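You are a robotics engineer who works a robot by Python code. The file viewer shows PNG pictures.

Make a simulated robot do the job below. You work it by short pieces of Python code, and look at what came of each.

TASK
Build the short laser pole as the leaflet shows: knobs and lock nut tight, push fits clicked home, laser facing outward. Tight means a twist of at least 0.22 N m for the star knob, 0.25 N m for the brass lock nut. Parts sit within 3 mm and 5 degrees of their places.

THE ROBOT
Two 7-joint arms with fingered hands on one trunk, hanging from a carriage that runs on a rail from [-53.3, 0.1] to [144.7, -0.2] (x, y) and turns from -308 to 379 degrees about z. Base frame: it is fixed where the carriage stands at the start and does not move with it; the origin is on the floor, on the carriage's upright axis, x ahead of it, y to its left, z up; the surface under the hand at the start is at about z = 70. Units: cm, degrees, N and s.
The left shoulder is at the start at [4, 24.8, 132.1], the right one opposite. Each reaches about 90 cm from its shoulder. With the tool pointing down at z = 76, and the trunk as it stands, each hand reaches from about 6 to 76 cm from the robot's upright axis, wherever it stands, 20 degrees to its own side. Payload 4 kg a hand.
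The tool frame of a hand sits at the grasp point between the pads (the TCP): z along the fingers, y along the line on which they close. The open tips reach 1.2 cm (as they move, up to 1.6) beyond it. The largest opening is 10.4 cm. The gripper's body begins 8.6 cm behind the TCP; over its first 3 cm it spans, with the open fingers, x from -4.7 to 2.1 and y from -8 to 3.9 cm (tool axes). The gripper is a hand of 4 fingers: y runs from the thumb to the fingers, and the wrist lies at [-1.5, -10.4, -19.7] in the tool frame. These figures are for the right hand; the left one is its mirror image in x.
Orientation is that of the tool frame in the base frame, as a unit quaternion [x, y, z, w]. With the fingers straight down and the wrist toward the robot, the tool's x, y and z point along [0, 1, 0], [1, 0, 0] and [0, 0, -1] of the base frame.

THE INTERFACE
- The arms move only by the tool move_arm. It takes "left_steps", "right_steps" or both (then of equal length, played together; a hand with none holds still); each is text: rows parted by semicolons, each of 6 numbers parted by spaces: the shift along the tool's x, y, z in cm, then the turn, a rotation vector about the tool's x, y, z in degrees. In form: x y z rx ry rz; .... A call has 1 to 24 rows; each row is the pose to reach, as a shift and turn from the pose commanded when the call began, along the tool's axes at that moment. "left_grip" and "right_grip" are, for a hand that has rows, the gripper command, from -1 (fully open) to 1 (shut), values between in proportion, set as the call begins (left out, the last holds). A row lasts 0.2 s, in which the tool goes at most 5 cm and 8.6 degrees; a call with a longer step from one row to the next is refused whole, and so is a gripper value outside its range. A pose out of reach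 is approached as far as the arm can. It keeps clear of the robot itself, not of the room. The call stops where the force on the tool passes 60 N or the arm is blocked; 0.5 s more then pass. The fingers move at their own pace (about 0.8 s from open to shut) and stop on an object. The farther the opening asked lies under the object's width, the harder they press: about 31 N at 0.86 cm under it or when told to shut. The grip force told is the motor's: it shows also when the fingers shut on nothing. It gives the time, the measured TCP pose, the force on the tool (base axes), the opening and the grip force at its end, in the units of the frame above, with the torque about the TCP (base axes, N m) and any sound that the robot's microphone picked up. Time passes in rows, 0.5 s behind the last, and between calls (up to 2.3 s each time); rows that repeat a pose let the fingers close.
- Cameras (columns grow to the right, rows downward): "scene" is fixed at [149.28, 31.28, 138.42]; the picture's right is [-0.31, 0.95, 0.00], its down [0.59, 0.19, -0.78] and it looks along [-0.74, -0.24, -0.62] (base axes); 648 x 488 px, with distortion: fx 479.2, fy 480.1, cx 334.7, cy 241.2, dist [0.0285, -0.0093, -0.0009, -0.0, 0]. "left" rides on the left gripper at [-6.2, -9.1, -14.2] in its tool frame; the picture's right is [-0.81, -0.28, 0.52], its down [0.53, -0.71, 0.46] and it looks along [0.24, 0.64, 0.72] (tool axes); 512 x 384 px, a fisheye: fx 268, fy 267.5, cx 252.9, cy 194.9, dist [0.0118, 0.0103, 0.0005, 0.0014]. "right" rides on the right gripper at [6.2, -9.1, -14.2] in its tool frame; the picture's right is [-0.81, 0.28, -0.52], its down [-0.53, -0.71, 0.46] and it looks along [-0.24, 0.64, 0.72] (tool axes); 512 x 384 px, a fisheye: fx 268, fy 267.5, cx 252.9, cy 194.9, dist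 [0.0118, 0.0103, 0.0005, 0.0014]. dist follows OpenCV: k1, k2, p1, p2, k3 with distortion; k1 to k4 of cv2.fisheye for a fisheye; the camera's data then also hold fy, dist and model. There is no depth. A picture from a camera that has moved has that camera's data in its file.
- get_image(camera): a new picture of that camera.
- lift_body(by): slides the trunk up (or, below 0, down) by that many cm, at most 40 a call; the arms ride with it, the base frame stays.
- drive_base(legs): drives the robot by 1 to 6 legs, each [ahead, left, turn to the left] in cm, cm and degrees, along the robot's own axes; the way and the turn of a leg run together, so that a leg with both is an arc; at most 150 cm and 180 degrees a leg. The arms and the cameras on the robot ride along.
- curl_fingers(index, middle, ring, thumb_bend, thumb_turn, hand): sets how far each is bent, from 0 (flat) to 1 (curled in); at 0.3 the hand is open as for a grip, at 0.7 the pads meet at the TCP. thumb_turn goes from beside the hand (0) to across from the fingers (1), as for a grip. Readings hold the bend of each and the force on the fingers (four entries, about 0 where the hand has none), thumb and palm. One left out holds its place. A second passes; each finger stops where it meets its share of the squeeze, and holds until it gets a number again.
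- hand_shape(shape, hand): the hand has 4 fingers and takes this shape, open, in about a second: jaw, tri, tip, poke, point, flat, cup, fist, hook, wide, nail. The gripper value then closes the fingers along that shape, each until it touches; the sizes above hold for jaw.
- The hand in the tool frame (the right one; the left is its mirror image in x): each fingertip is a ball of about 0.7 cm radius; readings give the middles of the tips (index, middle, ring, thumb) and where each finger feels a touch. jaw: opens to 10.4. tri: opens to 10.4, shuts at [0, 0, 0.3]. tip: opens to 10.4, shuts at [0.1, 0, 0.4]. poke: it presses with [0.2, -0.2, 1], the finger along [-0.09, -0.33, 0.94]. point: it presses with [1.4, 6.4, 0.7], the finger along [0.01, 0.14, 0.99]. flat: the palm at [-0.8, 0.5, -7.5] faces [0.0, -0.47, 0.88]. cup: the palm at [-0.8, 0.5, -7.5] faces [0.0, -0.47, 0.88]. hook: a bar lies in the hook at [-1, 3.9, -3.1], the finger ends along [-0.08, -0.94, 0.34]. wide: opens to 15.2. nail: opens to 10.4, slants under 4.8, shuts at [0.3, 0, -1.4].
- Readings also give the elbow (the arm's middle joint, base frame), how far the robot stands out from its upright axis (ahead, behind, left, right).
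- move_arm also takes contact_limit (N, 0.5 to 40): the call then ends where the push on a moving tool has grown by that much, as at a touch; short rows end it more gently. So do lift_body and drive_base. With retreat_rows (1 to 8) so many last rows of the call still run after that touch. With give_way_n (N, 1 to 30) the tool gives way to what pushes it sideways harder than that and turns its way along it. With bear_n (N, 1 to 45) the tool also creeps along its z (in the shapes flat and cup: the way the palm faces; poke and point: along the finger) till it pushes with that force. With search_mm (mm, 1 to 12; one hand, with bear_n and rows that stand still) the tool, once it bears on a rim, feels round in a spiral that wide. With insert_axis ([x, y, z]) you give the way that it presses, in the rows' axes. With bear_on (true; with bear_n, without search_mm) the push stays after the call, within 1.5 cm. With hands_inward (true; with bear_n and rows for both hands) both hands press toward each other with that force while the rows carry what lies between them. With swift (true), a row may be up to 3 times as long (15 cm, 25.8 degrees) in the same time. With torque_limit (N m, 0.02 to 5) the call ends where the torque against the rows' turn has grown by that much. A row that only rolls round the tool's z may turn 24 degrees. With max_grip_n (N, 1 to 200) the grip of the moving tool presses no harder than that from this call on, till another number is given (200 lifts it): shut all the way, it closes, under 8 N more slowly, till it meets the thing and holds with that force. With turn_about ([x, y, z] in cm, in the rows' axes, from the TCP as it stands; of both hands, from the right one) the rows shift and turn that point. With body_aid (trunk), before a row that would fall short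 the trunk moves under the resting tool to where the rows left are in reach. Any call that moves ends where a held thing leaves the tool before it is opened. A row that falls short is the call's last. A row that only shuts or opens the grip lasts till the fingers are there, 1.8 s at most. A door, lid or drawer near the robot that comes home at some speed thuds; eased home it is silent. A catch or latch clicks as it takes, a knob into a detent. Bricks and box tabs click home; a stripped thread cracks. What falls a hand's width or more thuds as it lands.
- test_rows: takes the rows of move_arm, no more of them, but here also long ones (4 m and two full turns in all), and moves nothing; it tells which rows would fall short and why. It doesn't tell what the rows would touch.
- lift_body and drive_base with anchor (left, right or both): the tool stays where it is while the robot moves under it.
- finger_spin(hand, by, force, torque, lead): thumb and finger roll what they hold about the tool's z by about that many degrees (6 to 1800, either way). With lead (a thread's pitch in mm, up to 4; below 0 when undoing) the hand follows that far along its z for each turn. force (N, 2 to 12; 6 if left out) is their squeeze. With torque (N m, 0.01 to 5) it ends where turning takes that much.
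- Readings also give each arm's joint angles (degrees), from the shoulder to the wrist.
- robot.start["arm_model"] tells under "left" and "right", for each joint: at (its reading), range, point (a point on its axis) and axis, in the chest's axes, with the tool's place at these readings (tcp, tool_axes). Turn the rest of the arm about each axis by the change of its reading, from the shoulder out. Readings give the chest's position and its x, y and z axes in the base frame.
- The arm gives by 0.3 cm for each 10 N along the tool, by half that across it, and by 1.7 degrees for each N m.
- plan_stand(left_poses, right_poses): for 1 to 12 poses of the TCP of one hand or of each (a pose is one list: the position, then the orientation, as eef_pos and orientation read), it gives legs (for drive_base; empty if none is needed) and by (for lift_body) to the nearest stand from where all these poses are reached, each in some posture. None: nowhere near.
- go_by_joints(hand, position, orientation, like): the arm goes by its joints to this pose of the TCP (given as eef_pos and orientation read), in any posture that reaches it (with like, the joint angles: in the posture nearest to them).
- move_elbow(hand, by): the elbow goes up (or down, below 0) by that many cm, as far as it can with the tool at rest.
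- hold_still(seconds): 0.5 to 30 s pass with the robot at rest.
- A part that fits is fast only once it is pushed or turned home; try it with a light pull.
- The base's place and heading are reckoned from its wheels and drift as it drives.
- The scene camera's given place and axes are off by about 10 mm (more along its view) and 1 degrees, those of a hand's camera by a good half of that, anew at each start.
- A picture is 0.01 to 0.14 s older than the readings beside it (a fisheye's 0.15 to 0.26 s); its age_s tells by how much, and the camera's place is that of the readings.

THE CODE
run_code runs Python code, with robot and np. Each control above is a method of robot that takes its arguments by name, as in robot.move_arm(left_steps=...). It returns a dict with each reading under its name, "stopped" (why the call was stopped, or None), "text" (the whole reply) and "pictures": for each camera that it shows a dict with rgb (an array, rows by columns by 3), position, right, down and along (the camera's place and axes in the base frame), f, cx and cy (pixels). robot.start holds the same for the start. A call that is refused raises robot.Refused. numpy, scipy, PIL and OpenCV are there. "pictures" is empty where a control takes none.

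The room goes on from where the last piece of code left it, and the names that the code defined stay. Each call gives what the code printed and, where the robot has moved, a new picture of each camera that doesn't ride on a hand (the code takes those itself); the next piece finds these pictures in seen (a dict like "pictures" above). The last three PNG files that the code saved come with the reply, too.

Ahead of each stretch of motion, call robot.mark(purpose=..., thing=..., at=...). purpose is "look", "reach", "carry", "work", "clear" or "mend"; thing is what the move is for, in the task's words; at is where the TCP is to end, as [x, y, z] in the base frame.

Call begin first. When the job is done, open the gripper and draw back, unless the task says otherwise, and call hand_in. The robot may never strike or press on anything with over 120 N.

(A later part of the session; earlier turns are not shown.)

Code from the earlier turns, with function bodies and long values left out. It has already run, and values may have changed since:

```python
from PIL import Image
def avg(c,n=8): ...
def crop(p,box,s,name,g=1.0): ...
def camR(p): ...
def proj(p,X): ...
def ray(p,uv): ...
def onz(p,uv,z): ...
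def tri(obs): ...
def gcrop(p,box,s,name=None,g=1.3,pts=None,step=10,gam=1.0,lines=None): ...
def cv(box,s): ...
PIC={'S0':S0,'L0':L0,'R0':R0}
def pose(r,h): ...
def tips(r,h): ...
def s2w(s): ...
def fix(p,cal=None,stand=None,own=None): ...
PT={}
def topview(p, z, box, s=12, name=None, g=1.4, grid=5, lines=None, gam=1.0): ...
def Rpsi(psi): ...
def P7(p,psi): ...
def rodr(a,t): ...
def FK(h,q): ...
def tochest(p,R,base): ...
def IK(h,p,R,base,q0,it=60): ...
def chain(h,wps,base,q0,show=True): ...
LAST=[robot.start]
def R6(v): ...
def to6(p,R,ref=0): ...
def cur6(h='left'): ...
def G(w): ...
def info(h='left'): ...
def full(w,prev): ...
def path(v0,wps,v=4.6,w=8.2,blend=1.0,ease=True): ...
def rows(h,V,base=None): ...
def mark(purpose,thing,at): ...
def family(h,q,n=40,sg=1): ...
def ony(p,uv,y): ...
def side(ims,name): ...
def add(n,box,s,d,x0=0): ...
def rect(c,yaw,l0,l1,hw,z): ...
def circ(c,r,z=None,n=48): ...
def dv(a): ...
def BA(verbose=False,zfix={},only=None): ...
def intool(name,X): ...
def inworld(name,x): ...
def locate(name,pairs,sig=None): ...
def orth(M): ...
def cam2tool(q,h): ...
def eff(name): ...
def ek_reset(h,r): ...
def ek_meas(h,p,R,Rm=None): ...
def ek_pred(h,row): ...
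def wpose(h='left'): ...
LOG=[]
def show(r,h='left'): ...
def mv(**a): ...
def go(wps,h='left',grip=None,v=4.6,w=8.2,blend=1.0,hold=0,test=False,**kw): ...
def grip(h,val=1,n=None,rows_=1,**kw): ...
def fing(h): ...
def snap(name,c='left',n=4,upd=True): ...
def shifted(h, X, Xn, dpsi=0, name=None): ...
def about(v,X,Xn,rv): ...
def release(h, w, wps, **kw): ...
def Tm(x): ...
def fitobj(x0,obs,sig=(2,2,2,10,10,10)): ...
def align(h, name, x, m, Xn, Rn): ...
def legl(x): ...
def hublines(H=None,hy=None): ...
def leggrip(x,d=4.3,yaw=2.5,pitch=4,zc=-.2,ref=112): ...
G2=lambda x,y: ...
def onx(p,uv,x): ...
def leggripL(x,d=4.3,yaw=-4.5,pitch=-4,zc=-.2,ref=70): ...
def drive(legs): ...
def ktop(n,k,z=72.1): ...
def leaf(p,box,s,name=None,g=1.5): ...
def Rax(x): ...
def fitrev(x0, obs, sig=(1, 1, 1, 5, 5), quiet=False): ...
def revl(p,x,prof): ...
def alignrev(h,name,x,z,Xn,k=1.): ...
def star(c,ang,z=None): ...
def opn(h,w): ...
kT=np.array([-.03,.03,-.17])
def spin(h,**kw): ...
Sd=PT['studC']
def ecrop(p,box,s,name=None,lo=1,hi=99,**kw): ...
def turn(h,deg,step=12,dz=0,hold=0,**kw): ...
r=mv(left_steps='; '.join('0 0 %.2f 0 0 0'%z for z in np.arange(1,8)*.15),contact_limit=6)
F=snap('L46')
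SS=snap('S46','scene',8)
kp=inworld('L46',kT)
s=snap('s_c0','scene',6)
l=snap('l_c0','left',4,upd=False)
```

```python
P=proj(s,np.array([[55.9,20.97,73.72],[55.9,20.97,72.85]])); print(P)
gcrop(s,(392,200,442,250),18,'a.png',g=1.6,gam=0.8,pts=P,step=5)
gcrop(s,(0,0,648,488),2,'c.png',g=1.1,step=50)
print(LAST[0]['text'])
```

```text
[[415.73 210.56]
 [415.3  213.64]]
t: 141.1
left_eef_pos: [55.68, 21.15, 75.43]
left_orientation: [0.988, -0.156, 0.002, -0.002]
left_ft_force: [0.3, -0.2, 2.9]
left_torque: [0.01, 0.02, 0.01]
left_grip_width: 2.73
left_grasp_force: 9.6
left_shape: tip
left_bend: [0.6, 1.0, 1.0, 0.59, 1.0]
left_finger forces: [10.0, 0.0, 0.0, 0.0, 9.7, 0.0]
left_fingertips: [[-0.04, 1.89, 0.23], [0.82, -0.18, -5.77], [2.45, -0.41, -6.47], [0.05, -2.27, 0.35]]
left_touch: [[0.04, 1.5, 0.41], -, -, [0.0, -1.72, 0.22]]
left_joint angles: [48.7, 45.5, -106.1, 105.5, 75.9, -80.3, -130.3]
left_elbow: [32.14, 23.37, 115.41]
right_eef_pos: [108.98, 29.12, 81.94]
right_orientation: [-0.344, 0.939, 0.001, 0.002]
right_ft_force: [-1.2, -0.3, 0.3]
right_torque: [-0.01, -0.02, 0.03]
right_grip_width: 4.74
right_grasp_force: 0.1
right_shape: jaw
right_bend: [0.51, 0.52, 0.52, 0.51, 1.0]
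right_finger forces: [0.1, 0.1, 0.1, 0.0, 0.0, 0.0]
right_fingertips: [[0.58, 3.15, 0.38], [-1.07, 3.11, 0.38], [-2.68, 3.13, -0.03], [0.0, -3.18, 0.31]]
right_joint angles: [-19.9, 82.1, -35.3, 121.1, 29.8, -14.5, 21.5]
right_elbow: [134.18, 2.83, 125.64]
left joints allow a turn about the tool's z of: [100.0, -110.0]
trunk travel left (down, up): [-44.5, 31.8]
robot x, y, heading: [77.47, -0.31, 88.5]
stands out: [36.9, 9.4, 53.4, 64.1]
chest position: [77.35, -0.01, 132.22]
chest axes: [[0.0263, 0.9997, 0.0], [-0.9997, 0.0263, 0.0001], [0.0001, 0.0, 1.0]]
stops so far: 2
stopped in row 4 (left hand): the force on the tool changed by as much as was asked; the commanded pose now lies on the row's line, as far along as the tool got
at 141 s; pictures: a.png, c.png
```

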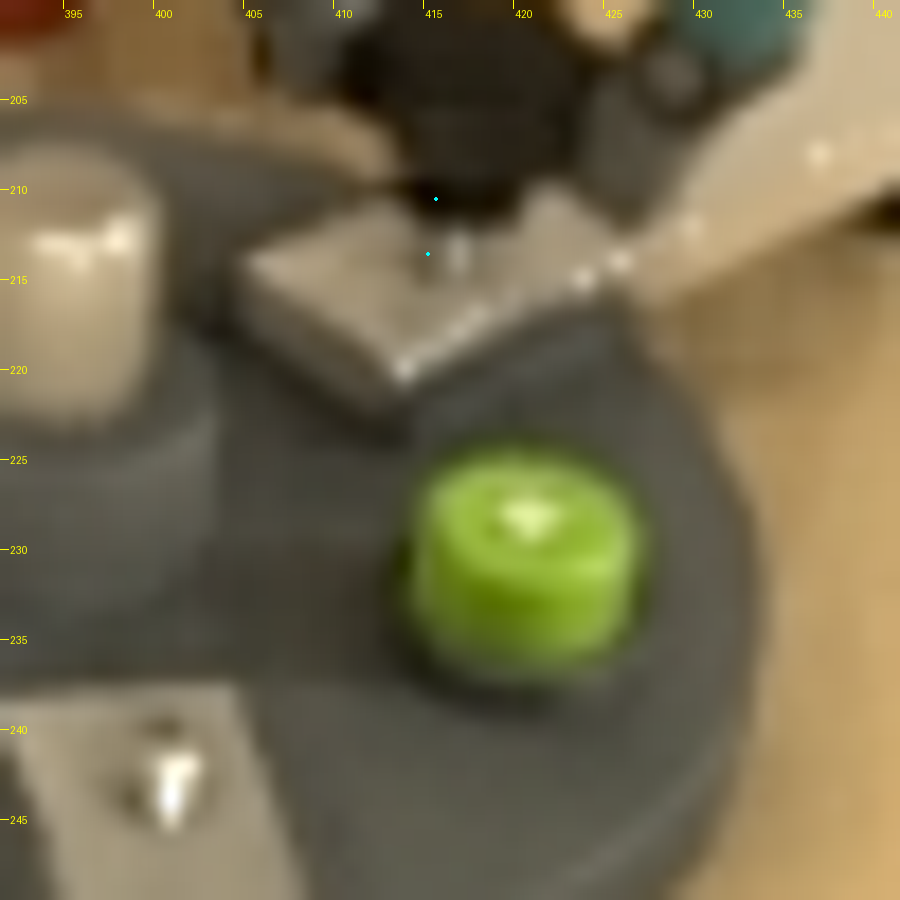

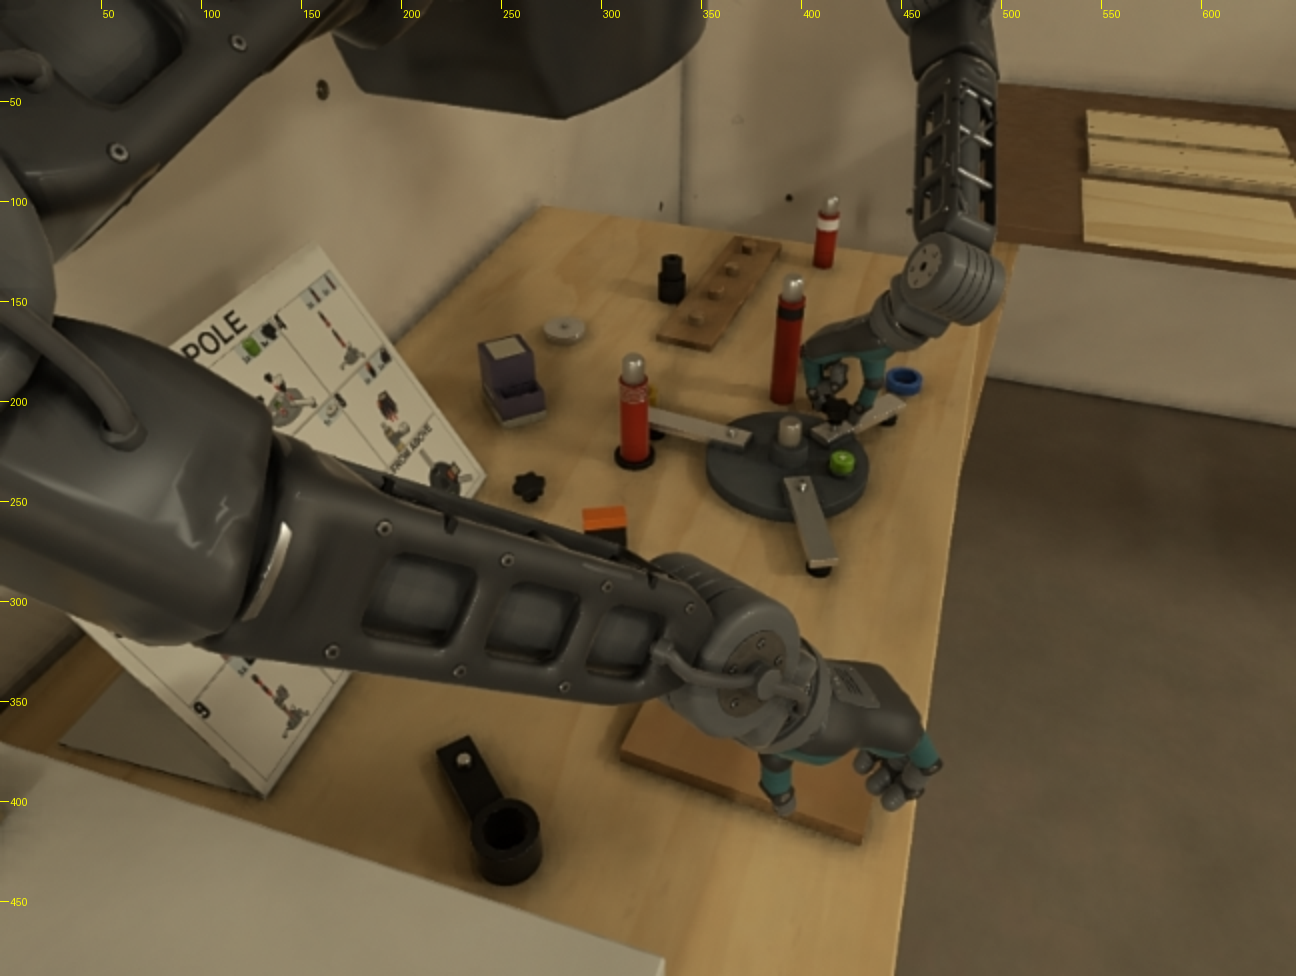

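```python
print(list(PIC.keys())[-14:])
for r in LOG[-10:]:
    print(r['t'],r['left_eef_pos'],r['left_ft_force'],r['left_torque'],r['left_grip_width'],r['left_fingertips'][0],r['left_fingertips'][3],r['stopped'] and r['stopped'][:40],r.get('heard'))
ks=[k for k in PIC if PIC[k].get('cam')=='left'][-4:]
print(ks)
ims=[gcrop(fix(PIC[k]),(215,205,305,305),5,None,g=2.2,gam=0.75) for k in ks]
W=Image.new('RGB',(450*len(ims)//2,1000))
for i,im in enumerate(ims): W.paste(im,((i%2)*450,(i//2)*500))
W.save('a.png')
```

```text
['R39', 'L40', 'L41', 'L42', 'S42', 'L43', 'S43', 'L44', 'S44', 'S45', 'L46', 'S46', 's_c0', 'l_c0']
126.4 [55.77, 20.98, 75.54] [-0.5, 0.2, -0.5] [0.02, 0.02, 0.0] 3.78 [-0.04, 2.49, 0.41] [0.0, -2.57, 0.28] None None
128.8 [80.09, 26.79, 75.0] [0.8, -0.7, -0.9] [0.03, 0.01, 0.02] 4.66 [0.0, 3.1, 0.38] [0.02, -3.12, 0.28] None None
129.6 [80.42, 26.8, 71.89] [-0.9, -0.3, 0.1] [0.0, 0.01, 0.05] 4.66 [0.0, 3.1, 0.38] [0.02, -3.12, 0.28] None None
131.3 [80.37, 26.81, 71.89] [0.8, 0.3, 0.5] [0.01, 0.0, 0.01] 2.8 [-0.12, 2.06, 0.45] [-0.05, -2.11, 0.29] None None
133.8 [55.83, 21.06, 78.72] [0.1, 0.2, -0.6] [0.0, 0.0, -0.01] 2.78 [-0.12, 2.06, 0.45] [-0.05, -2.11, 0.29] None None
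134.7 [55.76, 21.07, 76.08] [-0.4, 0.5, 0.8] [0.03, 0.04, -0.03] 2.81 [-0.02, 2.02, 0.39] [-0.1, -2.12, 0.32] None None
136.5 [55.78, 21.05, 75.55] [-0.3, 0.1, 2.4] [0.01, 0.02, -0.02] 2.8 [-0.02, 2.02, 0.39] [0.05, -2.27, 0.35] stopped in row 7 (left hand): the force  None
138.8 [55.78, 21.09, 75.25] [0.5, -0.4, -1.0] [0.0, -0.02, 0.0] 2.73 [-0.02, 2.02, 0.39] [0.05, -2.27, 0.35] None None
139.7 [55.79, 21.23, 75.56] [-0.4, 0.3, -0.1] [0.0, 0.0, -0.01] 2.73 [-0.02, 2.02, 0.39] [0.05, -2.27, 0.35] None None
141.1 [55.68, 21.15, 75.43] [0.3, -0.2, 2.9] [0.01, 0.02, 0.01] 2.73 [-0.04, 1.89, 0.23] [0.05, -2.27, 0.35] stopped in row 4 (left hand): the force  None
['L43', 'L44', 'L46', 'l_c0']
at 141 s; pictures: a.png
```

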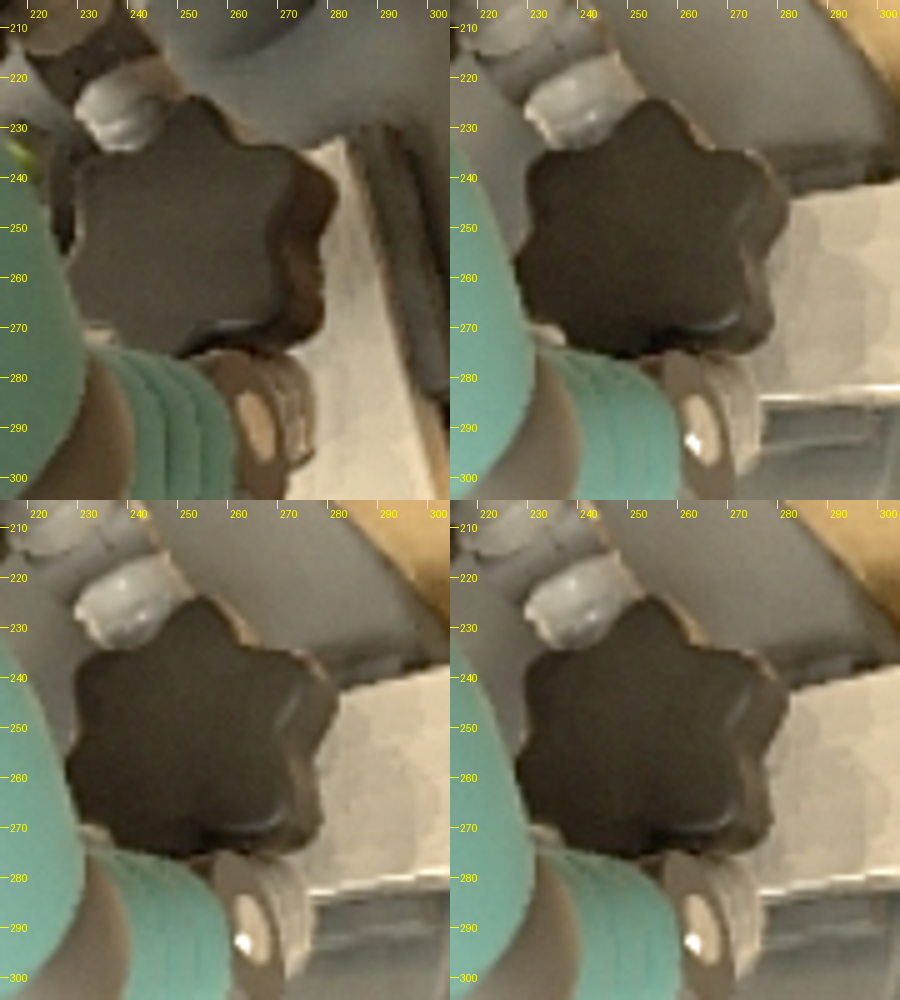

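```python
mark('carry','star knob',[55.87,20.92,75.1])
c0=cur6('left'); print(c0)
V=[]
for dx,dy,dz in [(0.05,-0.06,0.12),(0.12,-0.16,0.12)]+[(0.12,-0.16,0.12-0.12*i) for i in range(1,9)]:
    V.append(c0+np.array([dx,dy,dz,0,0,0]))
r=mv(left_steps=rows('left',V),contact_limit=4); show(r,'left'); fing('left')
s=snap('S47','scene',6)
P=proj(s,np.array([[55.9,20.97,73.72],[55.9,20.97,72.85]]))
gcrop(s,(392,190,442,240),18,'a.png',g=1.6,gam=0.8,pts=P,step=5)
```

```text
[  55.73   21.07   75.53 -107.85    0.14   -0.3 ]
t 143.6 stop: stopped in row 10 (left hand): the force on the tool changed by as much as was asked; the commanded pose now lies on the row's line, as far along as the tool got | est [  56.04   20.76   74.91 -107.8     0.3    -0.28] meas [  56.04   20.76   74.91 -107.8     0.3    -0.28] F [-0.1, 0.5, 1.3] T [0.03, 0.01, 0.01] w 2.73 gf 10.2
    {'stopped in row 10 (left hand)': "the force on the tool changed by as much as was asked; the commanded pose now lies on the row's line, as far along as the tool got"}
   tips [[-0.04, 1.89, 0.23], [0.82, -0.18, -5.77], [2.45, -0.41, -6.47], [0.05, -2.27, 0.35]] ff [9.1, 0.1, 0.0, 0.1, 9.4, 0.1] touch [[0.01, 1.48, 0.33], None, None, [0.02, -1.69, 0.34]]
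at 144 s; pictures: scene, a.png
```

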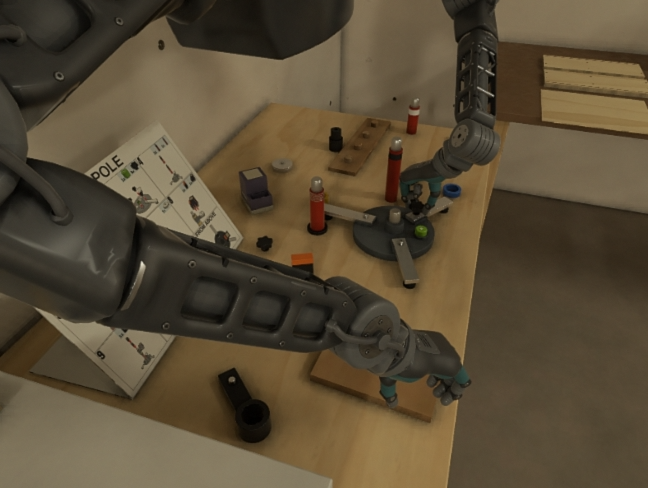

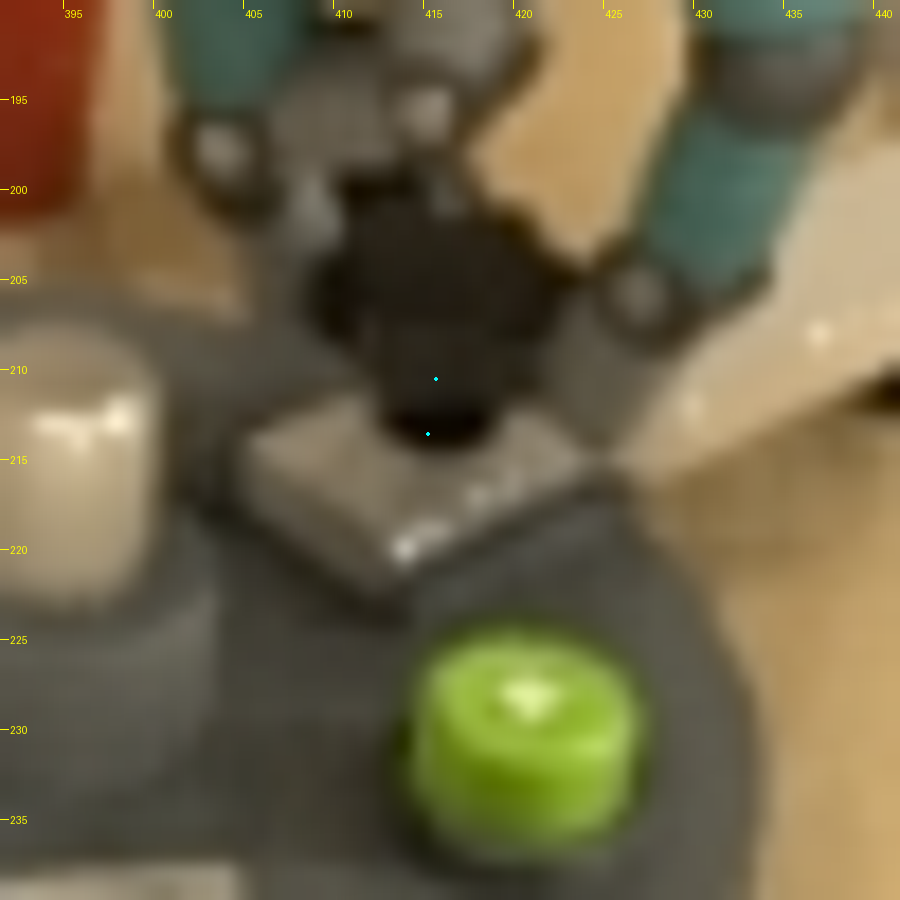

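```python
mark('work','star knob',[56.0,20.8,74.7])
r=spin('left',by=1080,lead=1.25,torque=0.3,force=7)
print(r['text'])
s=snap('S48','scene',6); l=snap('L48','left',3,upd=False)
gcrop(s,(392,190,442,240),18,'a.png',g=1.6,gam=0.8,pts=P,step=5)
gcrop(l,(130,130,400,384),3.5,'b.png',g=1.6,gam=0.8,step=20)
```

```text
t 220.6 stop: None | est [  57.46   19.75   74.55 -146.67   -0.26    0.01] meas [  57.46   19.75   74.55 -146.67   -0.26    0.01] F [0.9, -1.59, -0.35] T [0.01, 0.03, -0.04] w 3.73 gf 0.0
    {'fingers rolled': 1080.0, 'strokes': 28}
   tips [[0.05, 2.63, 0.37], [0.87, -0.36, -4.72], [2.52, -0.69, -5.47], [0.01, -2.7, 0.29]] ff [0.0, 0.0, 0.0, 0.1, 0.0, 0.0] touch None
t: 220.6
left_eef_pos: [57.36, 19.86, 74.55]
left_orientation: [0.88, -0.476, 0.001, 0.002]
left_ft_force: [0.5, -0.9, 0.2]
left_mean force: [0.9, -1.59, -0.35]
left_torque: [0.01, 0.03, -0.04]
left_grip_width: 3.73
left_grasp_force: 0.0
left_shape: tip
left_bend: [0.55, 0.93, 0.95, 0.56, 1.0]
left_finger forces: [0.0, 0.0, 0.0, 0.1, 0.0, 0.0]
left_fingertips: [[0.05, 2.63, 0.37], [0.87, -0.36, -4.72], [2.52, -0.69, -5.47], [0.01, -2.7, 0.29]]
left_joint angles: [44.6, 36.1, -109.0, 107.0, 56.6, -95.7, -148.3]
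left_elbow: [36.27, 23.79, 111.71]
right_eef_pos: [108.99, 29.11, 81.94]
right_orientation: [-0.344, 0.939, 0.001, 0.002]
right_ft_force: [0.0, 0.1, -1.1]
right_mean force: [-0.11, -0.06, 0.02]
right_torque: [0.02, 0.03, -0.02]
right_grip_width: 4.74
right_grasp_force: 0.0
right_shape: jaw
right_bend: [0.51, 0.52, 0.52, 0.51, 1.0]
right_finger forces: [0.0, 0.1, 0.0, 0.1, 0.0, 0.1]
right_fingertips: [[0.58, 3.15, 0.38], [-1.07, 3.11, 0.38], [-2.68, 3.13, -0.03], [0.0, -3.18, 0.31]]
right_joint angles: [-20.0, 82.2, -35.3, 121.1, 29.8, -14.5, 21.6]
right_elbow: [134.18, 2.83, 125.64]
trunk travel left (down, up): [-44.4, 31.9]
robot x, y, heading: [77.47, -0.31, 88.5]
stands out: [36.9, 9.4, 48.9, 64.1]
chest position: [77.35, -0.01, 132.2]
chest axes: [[0.0263, 0.9997, 0.0], [-0.9997, 0.0263, 0.0], [0.0, 0.0, 1.0]]
stops so far: 2
fingers rolled: 1080.0
strokes: 28
at 221 s; pictures: scene, a.png, b.png
```

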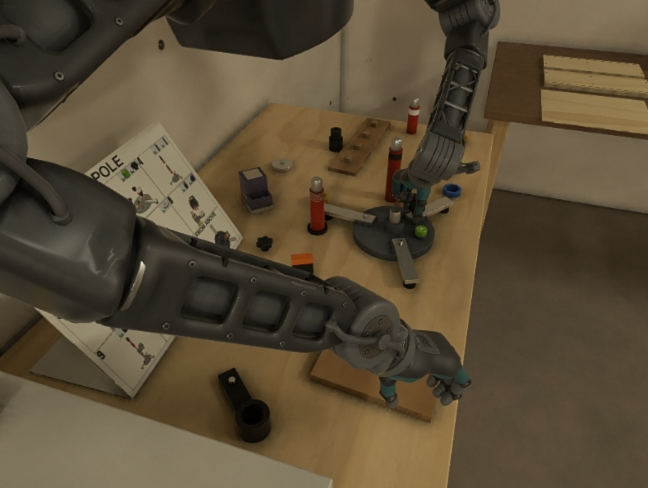

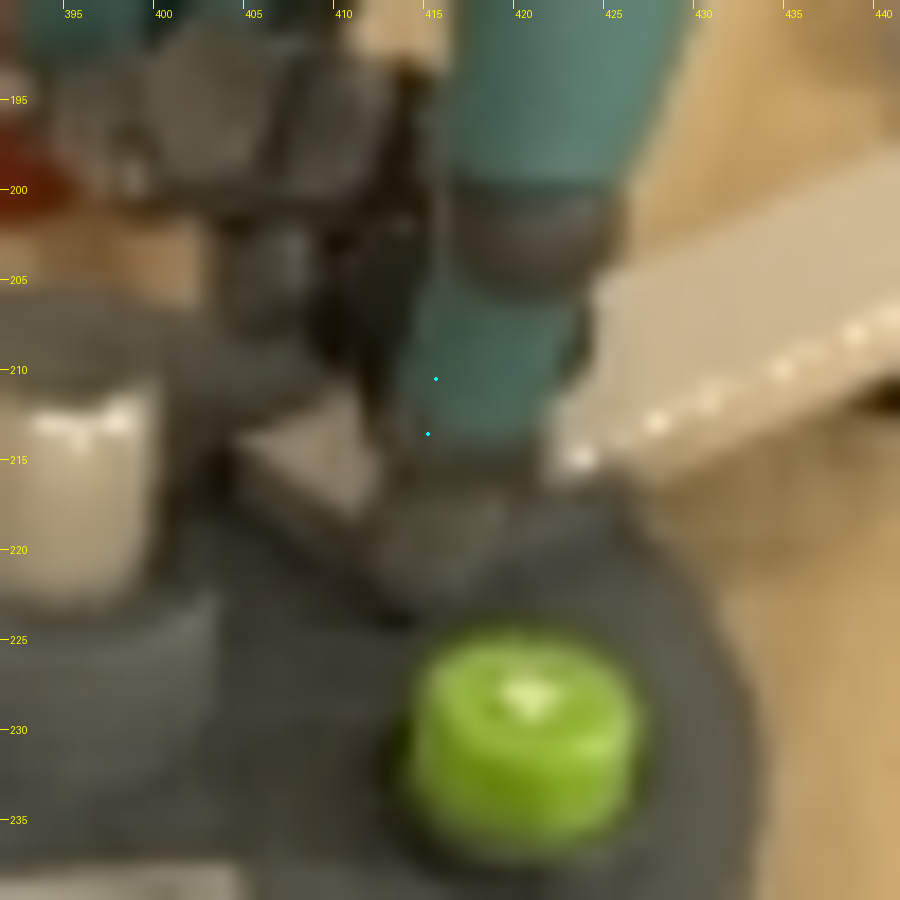

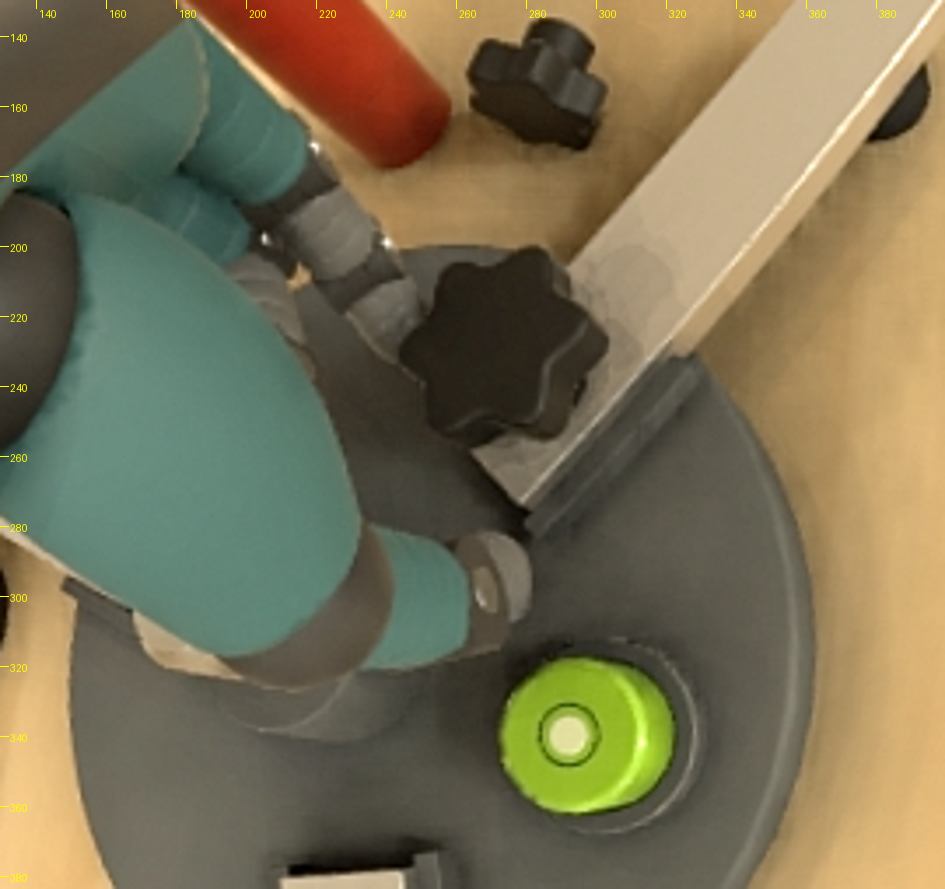

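```python
print(PT.keys())
l=snap('L48','left',4)
print(cur6('left'))
gcrop(l,(230,185,330,285),10,'b.png',g=2.2,gam=0.7,step=5)
gcrop(l,(0,0,512,384),2,'a.png',g=1.2,step=50)
```

```text
dict_keys(['hubtop', 'tube1top', 'tube2top', 'studA', 'studB', 'studC', 'socket', 'yellow', 'pad', 'blue', 'knob1', 'knob2', 'knob3', 'vial', 'leg1h', 'leg2h', 'leg3h', 'brpin', 'pin', 'laser', 'batt', 'leafc', 'l3c1', 'l3c2', 'l2c1', 'l2c2', 'bd1', 'bd2', 'l1c1', 'l1c2', 'disc', 'rB1', 'rB2', 'rA1'])
[  57.48   19.78   74.7  -146.63   -0.29   -0.  ]
at 221 s; pictures: b.png, a.png
```

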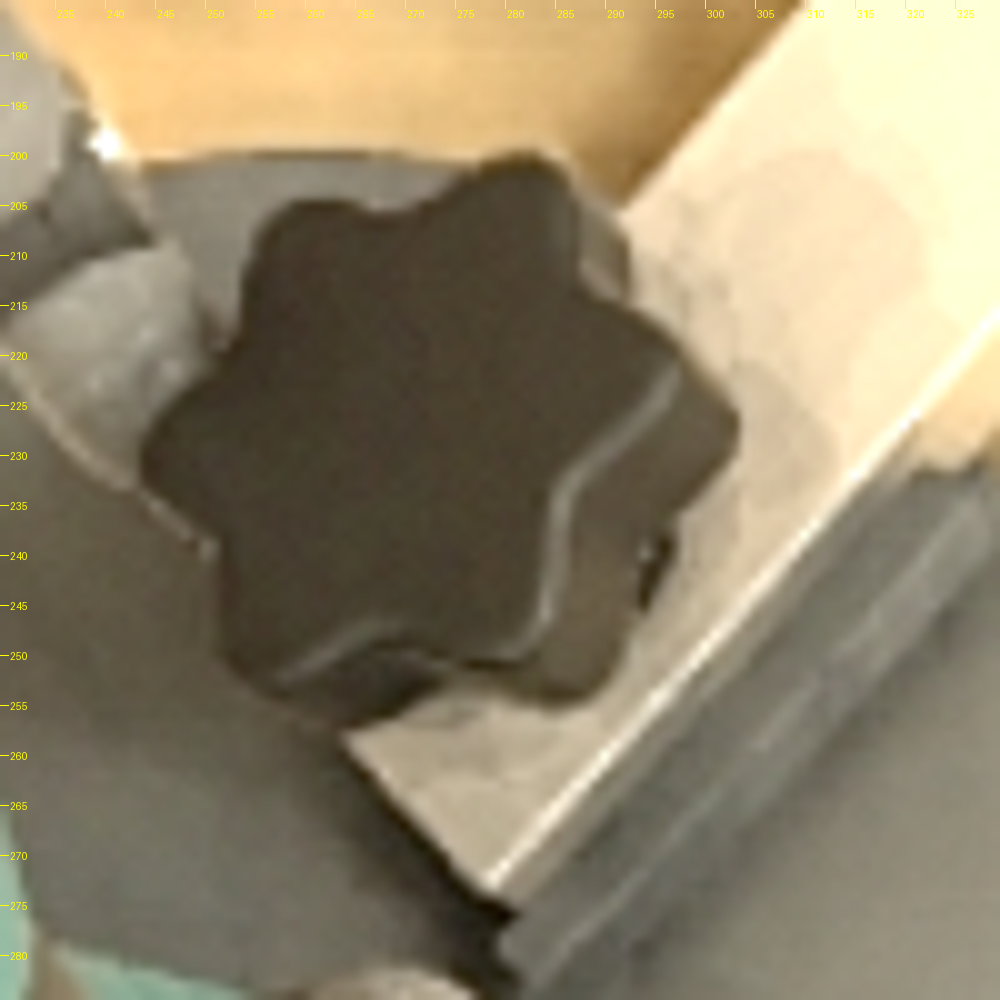

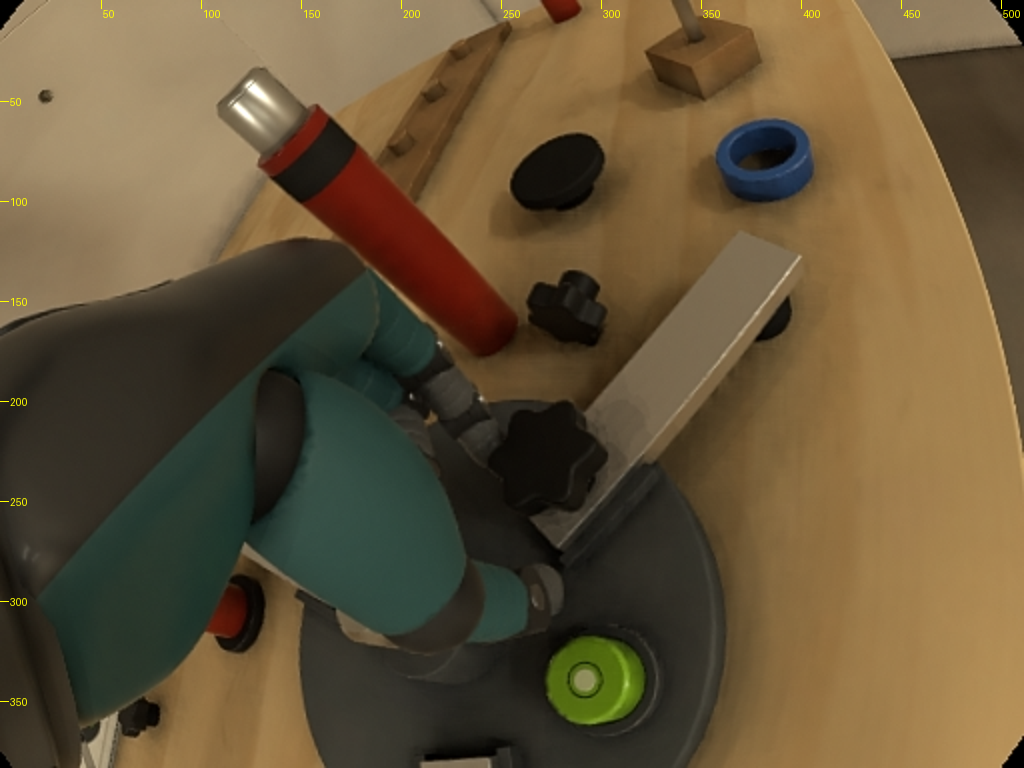

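```python
tips=[(243.5,230.5),(257.3,205.2),(284.3,200.5),(297.5,221.5),(282.5,249.2),(255,252.5)]
for z in (74.95,75.1,75.25):
    X=onz(l,np.array(tips),z); c=X.mean(0); d=X-c
    print(z,c,np.linalg.norm(d,axis=1).round(2),np.degrees(np.arctan2(d[:,1],d[:,0])).round(0)%60)
Lc=onz(l,np.array([(263.5,258),(278.5,273)]),72.85); print(Lc,Lc.mean(0),np.linalg.norm(Lc[0]-Lc[1]))
print(onz(l,np.array([(292.3,339.7)]),73.65))
print(l['position'])
for k in ('L44','L46','l_c0'):
    p=fix(PIC[k]); print(k,PIC[k].get('own'))
```

```text
74.95 [55.76 20.78 74.95] [1.87 1.9  1.82 1.83 1.83 1.81] [40. 41. 38. 39. 40. 41.]
75.1 [55.82 20.88 75.1 ] [1.84 1.88 1.8  1.81 1.81 1.78] [40. 41. 38. 39. 40. 41.]
75.25 [55.88 20.98 75.25] [1.82 1.86 1.78 1.79 1.79 1.76] [40. 41. 38. 39. 40. 41.]
[[57.25 19.52 72.85]
 [58.16 20.87 72.85]] [57.71 20.19 72.85] 1.628878475118822
[62.02 23.05 73.65]
[60.83 29.1  87.83]
L44 [-0.02 -0.02 -0.05  0.05  0.07 -0.01]
L46 [ 0.03 -0.04 -0.08  0.04  0.03  0.04]
l_c0 None
at 221 s; pictures: none, as the robot has not moved
```

```python
tg=np.array([55.86,20.95,74.9,-110,0,0])
mark('reach','star knob',tg)
r=go([tg],'left',grip=G(4.7),v=0.5,w=7,hold=2)
s=snap('S49','scene',6); l=snap('L49','left',4); print(cur6('left'))
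gcrop(s,(392,190,442,240),18,'a.png',g=1.6,gam=0.8,pts=P,step=5)
gcrop(l,(205,205,305,305),10,'b.png',g=2.2,gam=0.7,step=5,lines=[proj(l,star([55.86,20.95,75.08],40))])
```

```text
t 222.4 stop: None | est [  55.94   20.95   74.86 -109.84   -0.05   -0.04] meas [  56.07   20.95   74.8  -109.55   -0.13   -0.09] F [0.16, -0.03, -0.17] T [-0.01, -0.03, 0.01] w 4.47 gf 0.0
[  55.96   20.95   74.88 -109.78   -0.06   -0.07]
at 222 s; pictures: scene, a.png, b.png
```

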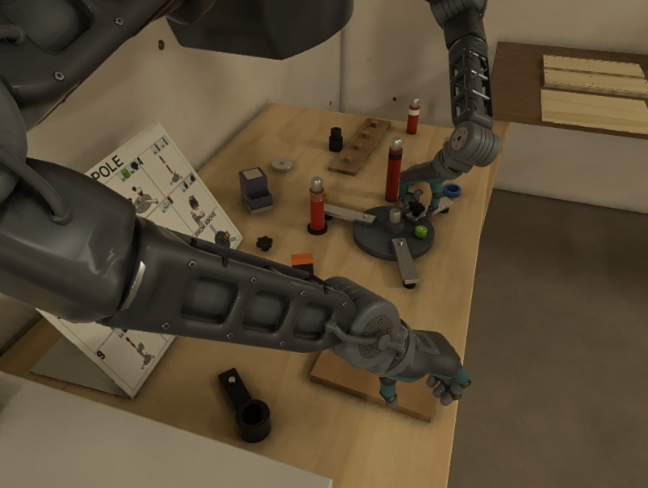

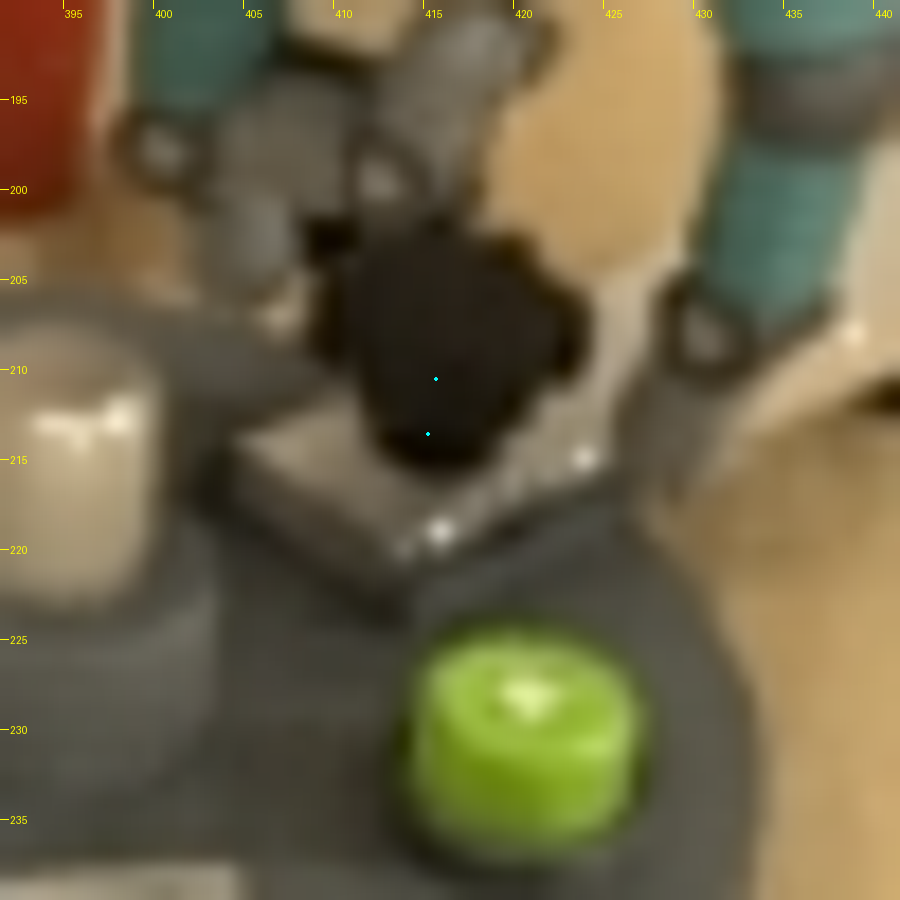

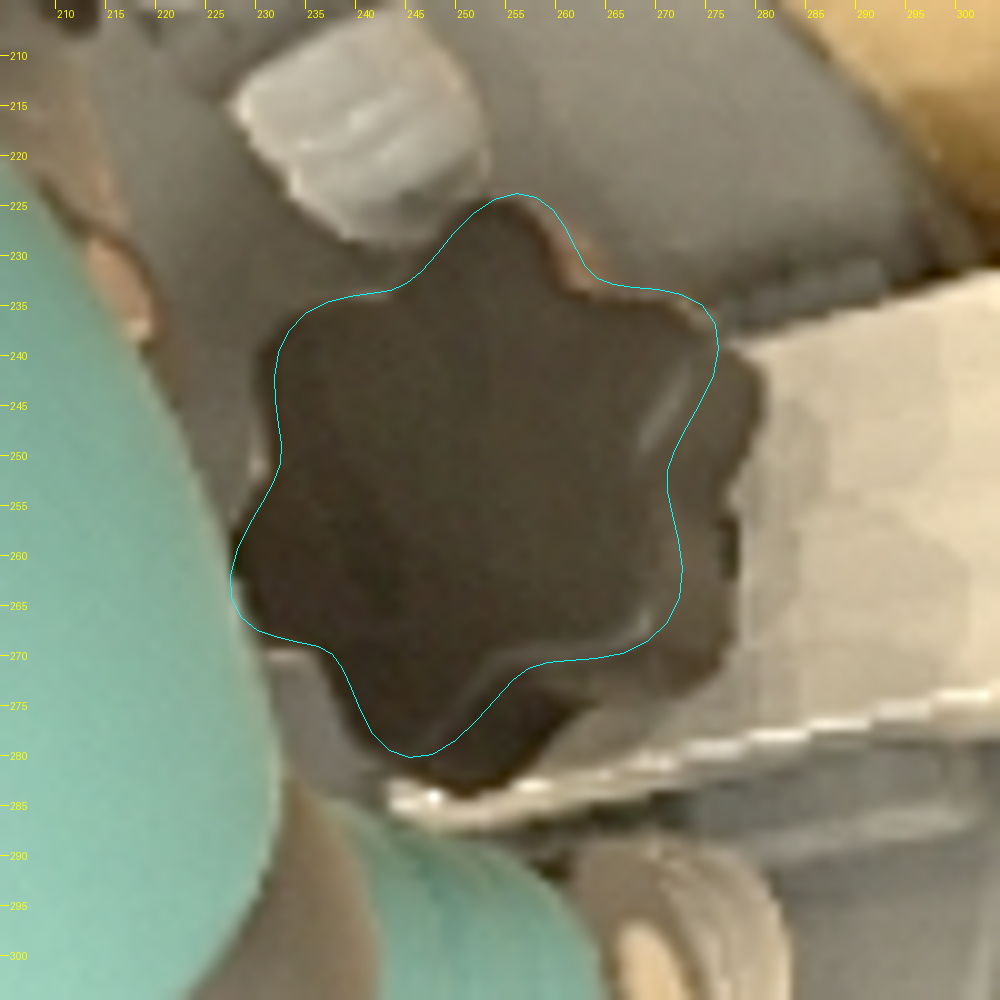

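```python
mark('work','star knob',[55.9,20.95,74.88])
grip('left',1,14)
r=turn('left',60,step=4,torque_limit=0.3); fing('left'); print(r['text'].split('\n')[-1])
l=snap('L50','left',3,upd=False)
gcrop(l,(205,205,305,305),10,'b.png',g=2.2,gam=0.7,step=5,lines=[proj(l,star([55.86,20.95,75.0],40))])
```

```text
t 223.9 stop: None | est [  55.99   20.94   74.85 -109.78   -0.05   -0.08] meas [  56.09   20.93   74.77 -109.78   -0.02   -0.11] F [-0.05, -0.45, -0.11] T [0.01, 0.0, -0.01] w 2.72 gf 14.1
   tips [[0.0, 1.96, 0.38], [0.85, -0.49, -5.28], [2.53, -0.67, -5.98], [0.05, -2.09, 0.32]] ff [13.2, 0.0, 0.0, 0.0, 12.9, 0.0] touch [[-0.04, 1.67, 0.43], None, None, [-0.01, -1.62, 0.26]]
t 225.7 stop: stopped in row 5 (left hand): the torque grew by the amount asked; the commanded pose is now the measured one | est [  56.11   20.91   74.8  -126.8    -0.54   -0.54] meas [  56.11   20.91   74.8  -126.8    -0.54   -0.54] F [-0.2, -1.3, -0.1] T [0.0, 0.01, 0.32] w 2.56 gf 14.0
    {'stopped in row 5 (left hand)': 'the torque grew by the amount asked; the commanded pose is now the measured one'}
   tips [[0.02, 2.09, 0.4], [0.82, -0.26, -5.83], [2.44, -0.37, -6.5], [-0.5, -1.97, 0.34]] ff [16.5, 0.0, 0.0, 0.0, 15.0, 0.1] touch [[-0.15, 1.71, 0.38], None, None, [-0.42, -1.52, 0.28]]
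stopped in row 5 (left hand): the torque grew by the amount asked; the commanded pose is now the measured one
at 226 s; pictures: scene, b.png
```

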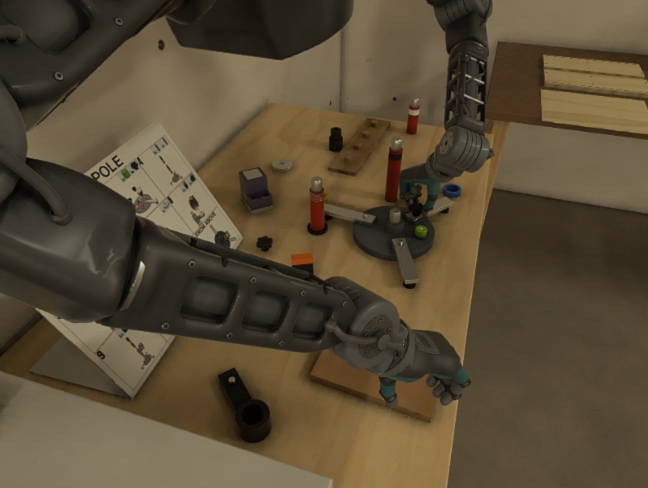

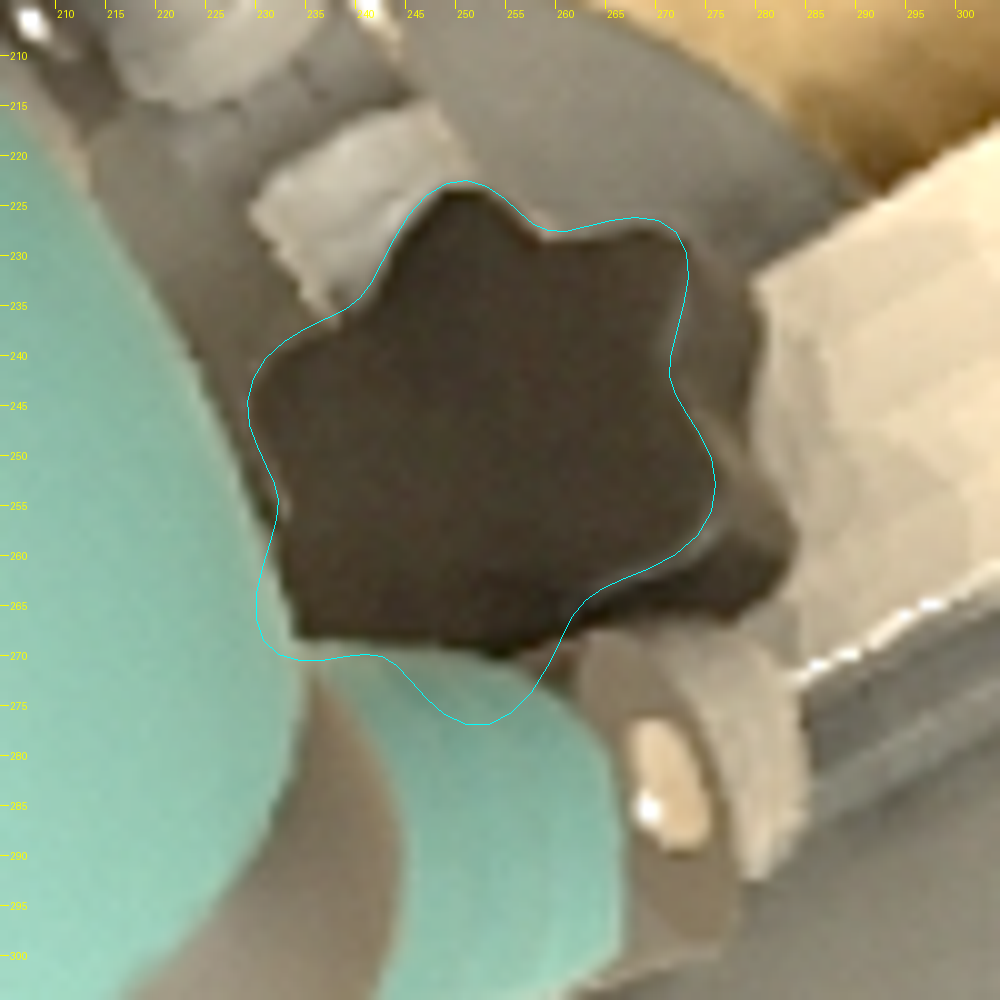

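```python
c0=cur6('left')
hv=np.array([75.3,-8.45,75.2,-15,0,0])
W=[np.r_[c0[:2],79.5,c0[3],0,0],[68,15,83,-85,0,0],[75.5,-2,81,-25,0,0],[75.3,-8.45,78,-15,0,0],hv]
go(W,'left',test=True)
print(PT['knob1'],PT['knob2'],PT['knob3'])
```

```text
16 rows: every row is in reach
[63.77 31.37 72.12] [80.29 26.86 72.1 ] [75.33 -8.43 72.12]
at 226 s; pictures: scene
```

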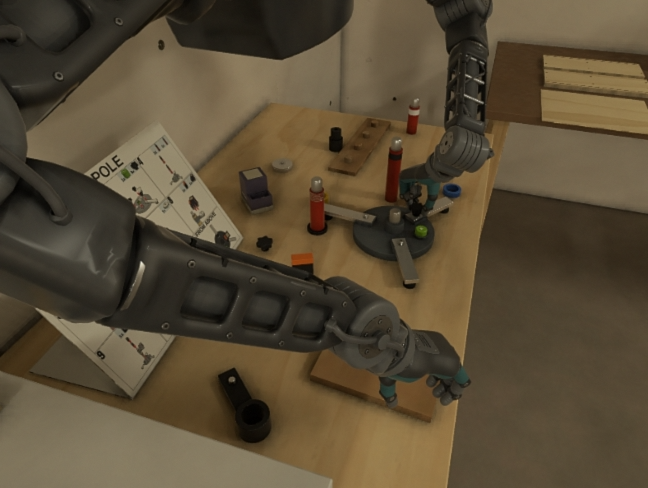

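```python
mark('clear','star knob',c0)
r=opn('left',4.7)
mark('reach','star knob',[75.3,-8.45,71.95])
r=go(W,'left',hold=2)
l=snap('L51','left',4); s=snap('S51','scene',4); print(cur6('left'))
gcrop(l,(225,215,325,315),10,'b.png',g=2.2,gam=0.7,step=5,lines=[proj(l,star([75.33,-8.43,72.1],15))])
gcrop(l,(0,0,512,384),2,'a.png',g=1.2,step=50)
```

```text
t 227.0 stop: None | est [  56.08   20.87   74.74 -127.02   -0.4    -0.52] meas [  56.05   20.84   74.7  -127.2    -0.29   -0.51] F [0.26, -0.67, 0.27] T [0.0, 0.02, 0.02] w 4.76 gf 0.0
t 230.9 stop: None | est [ 75.28  -8.44  75.24 -15.05  -0.02  -0.01] meas [ 75.29  -8.42  75.27 -15.22   0.09   0.07] F [0.1, -0.26, -0.32] T [-0.03, 0.01, 0.03] w 4.76 gf 0.2
[ 75.27  -8.39  75.25 -15.04  -0.01   0.03]
at 231 s; pictures: scene, b.png, a.png
```

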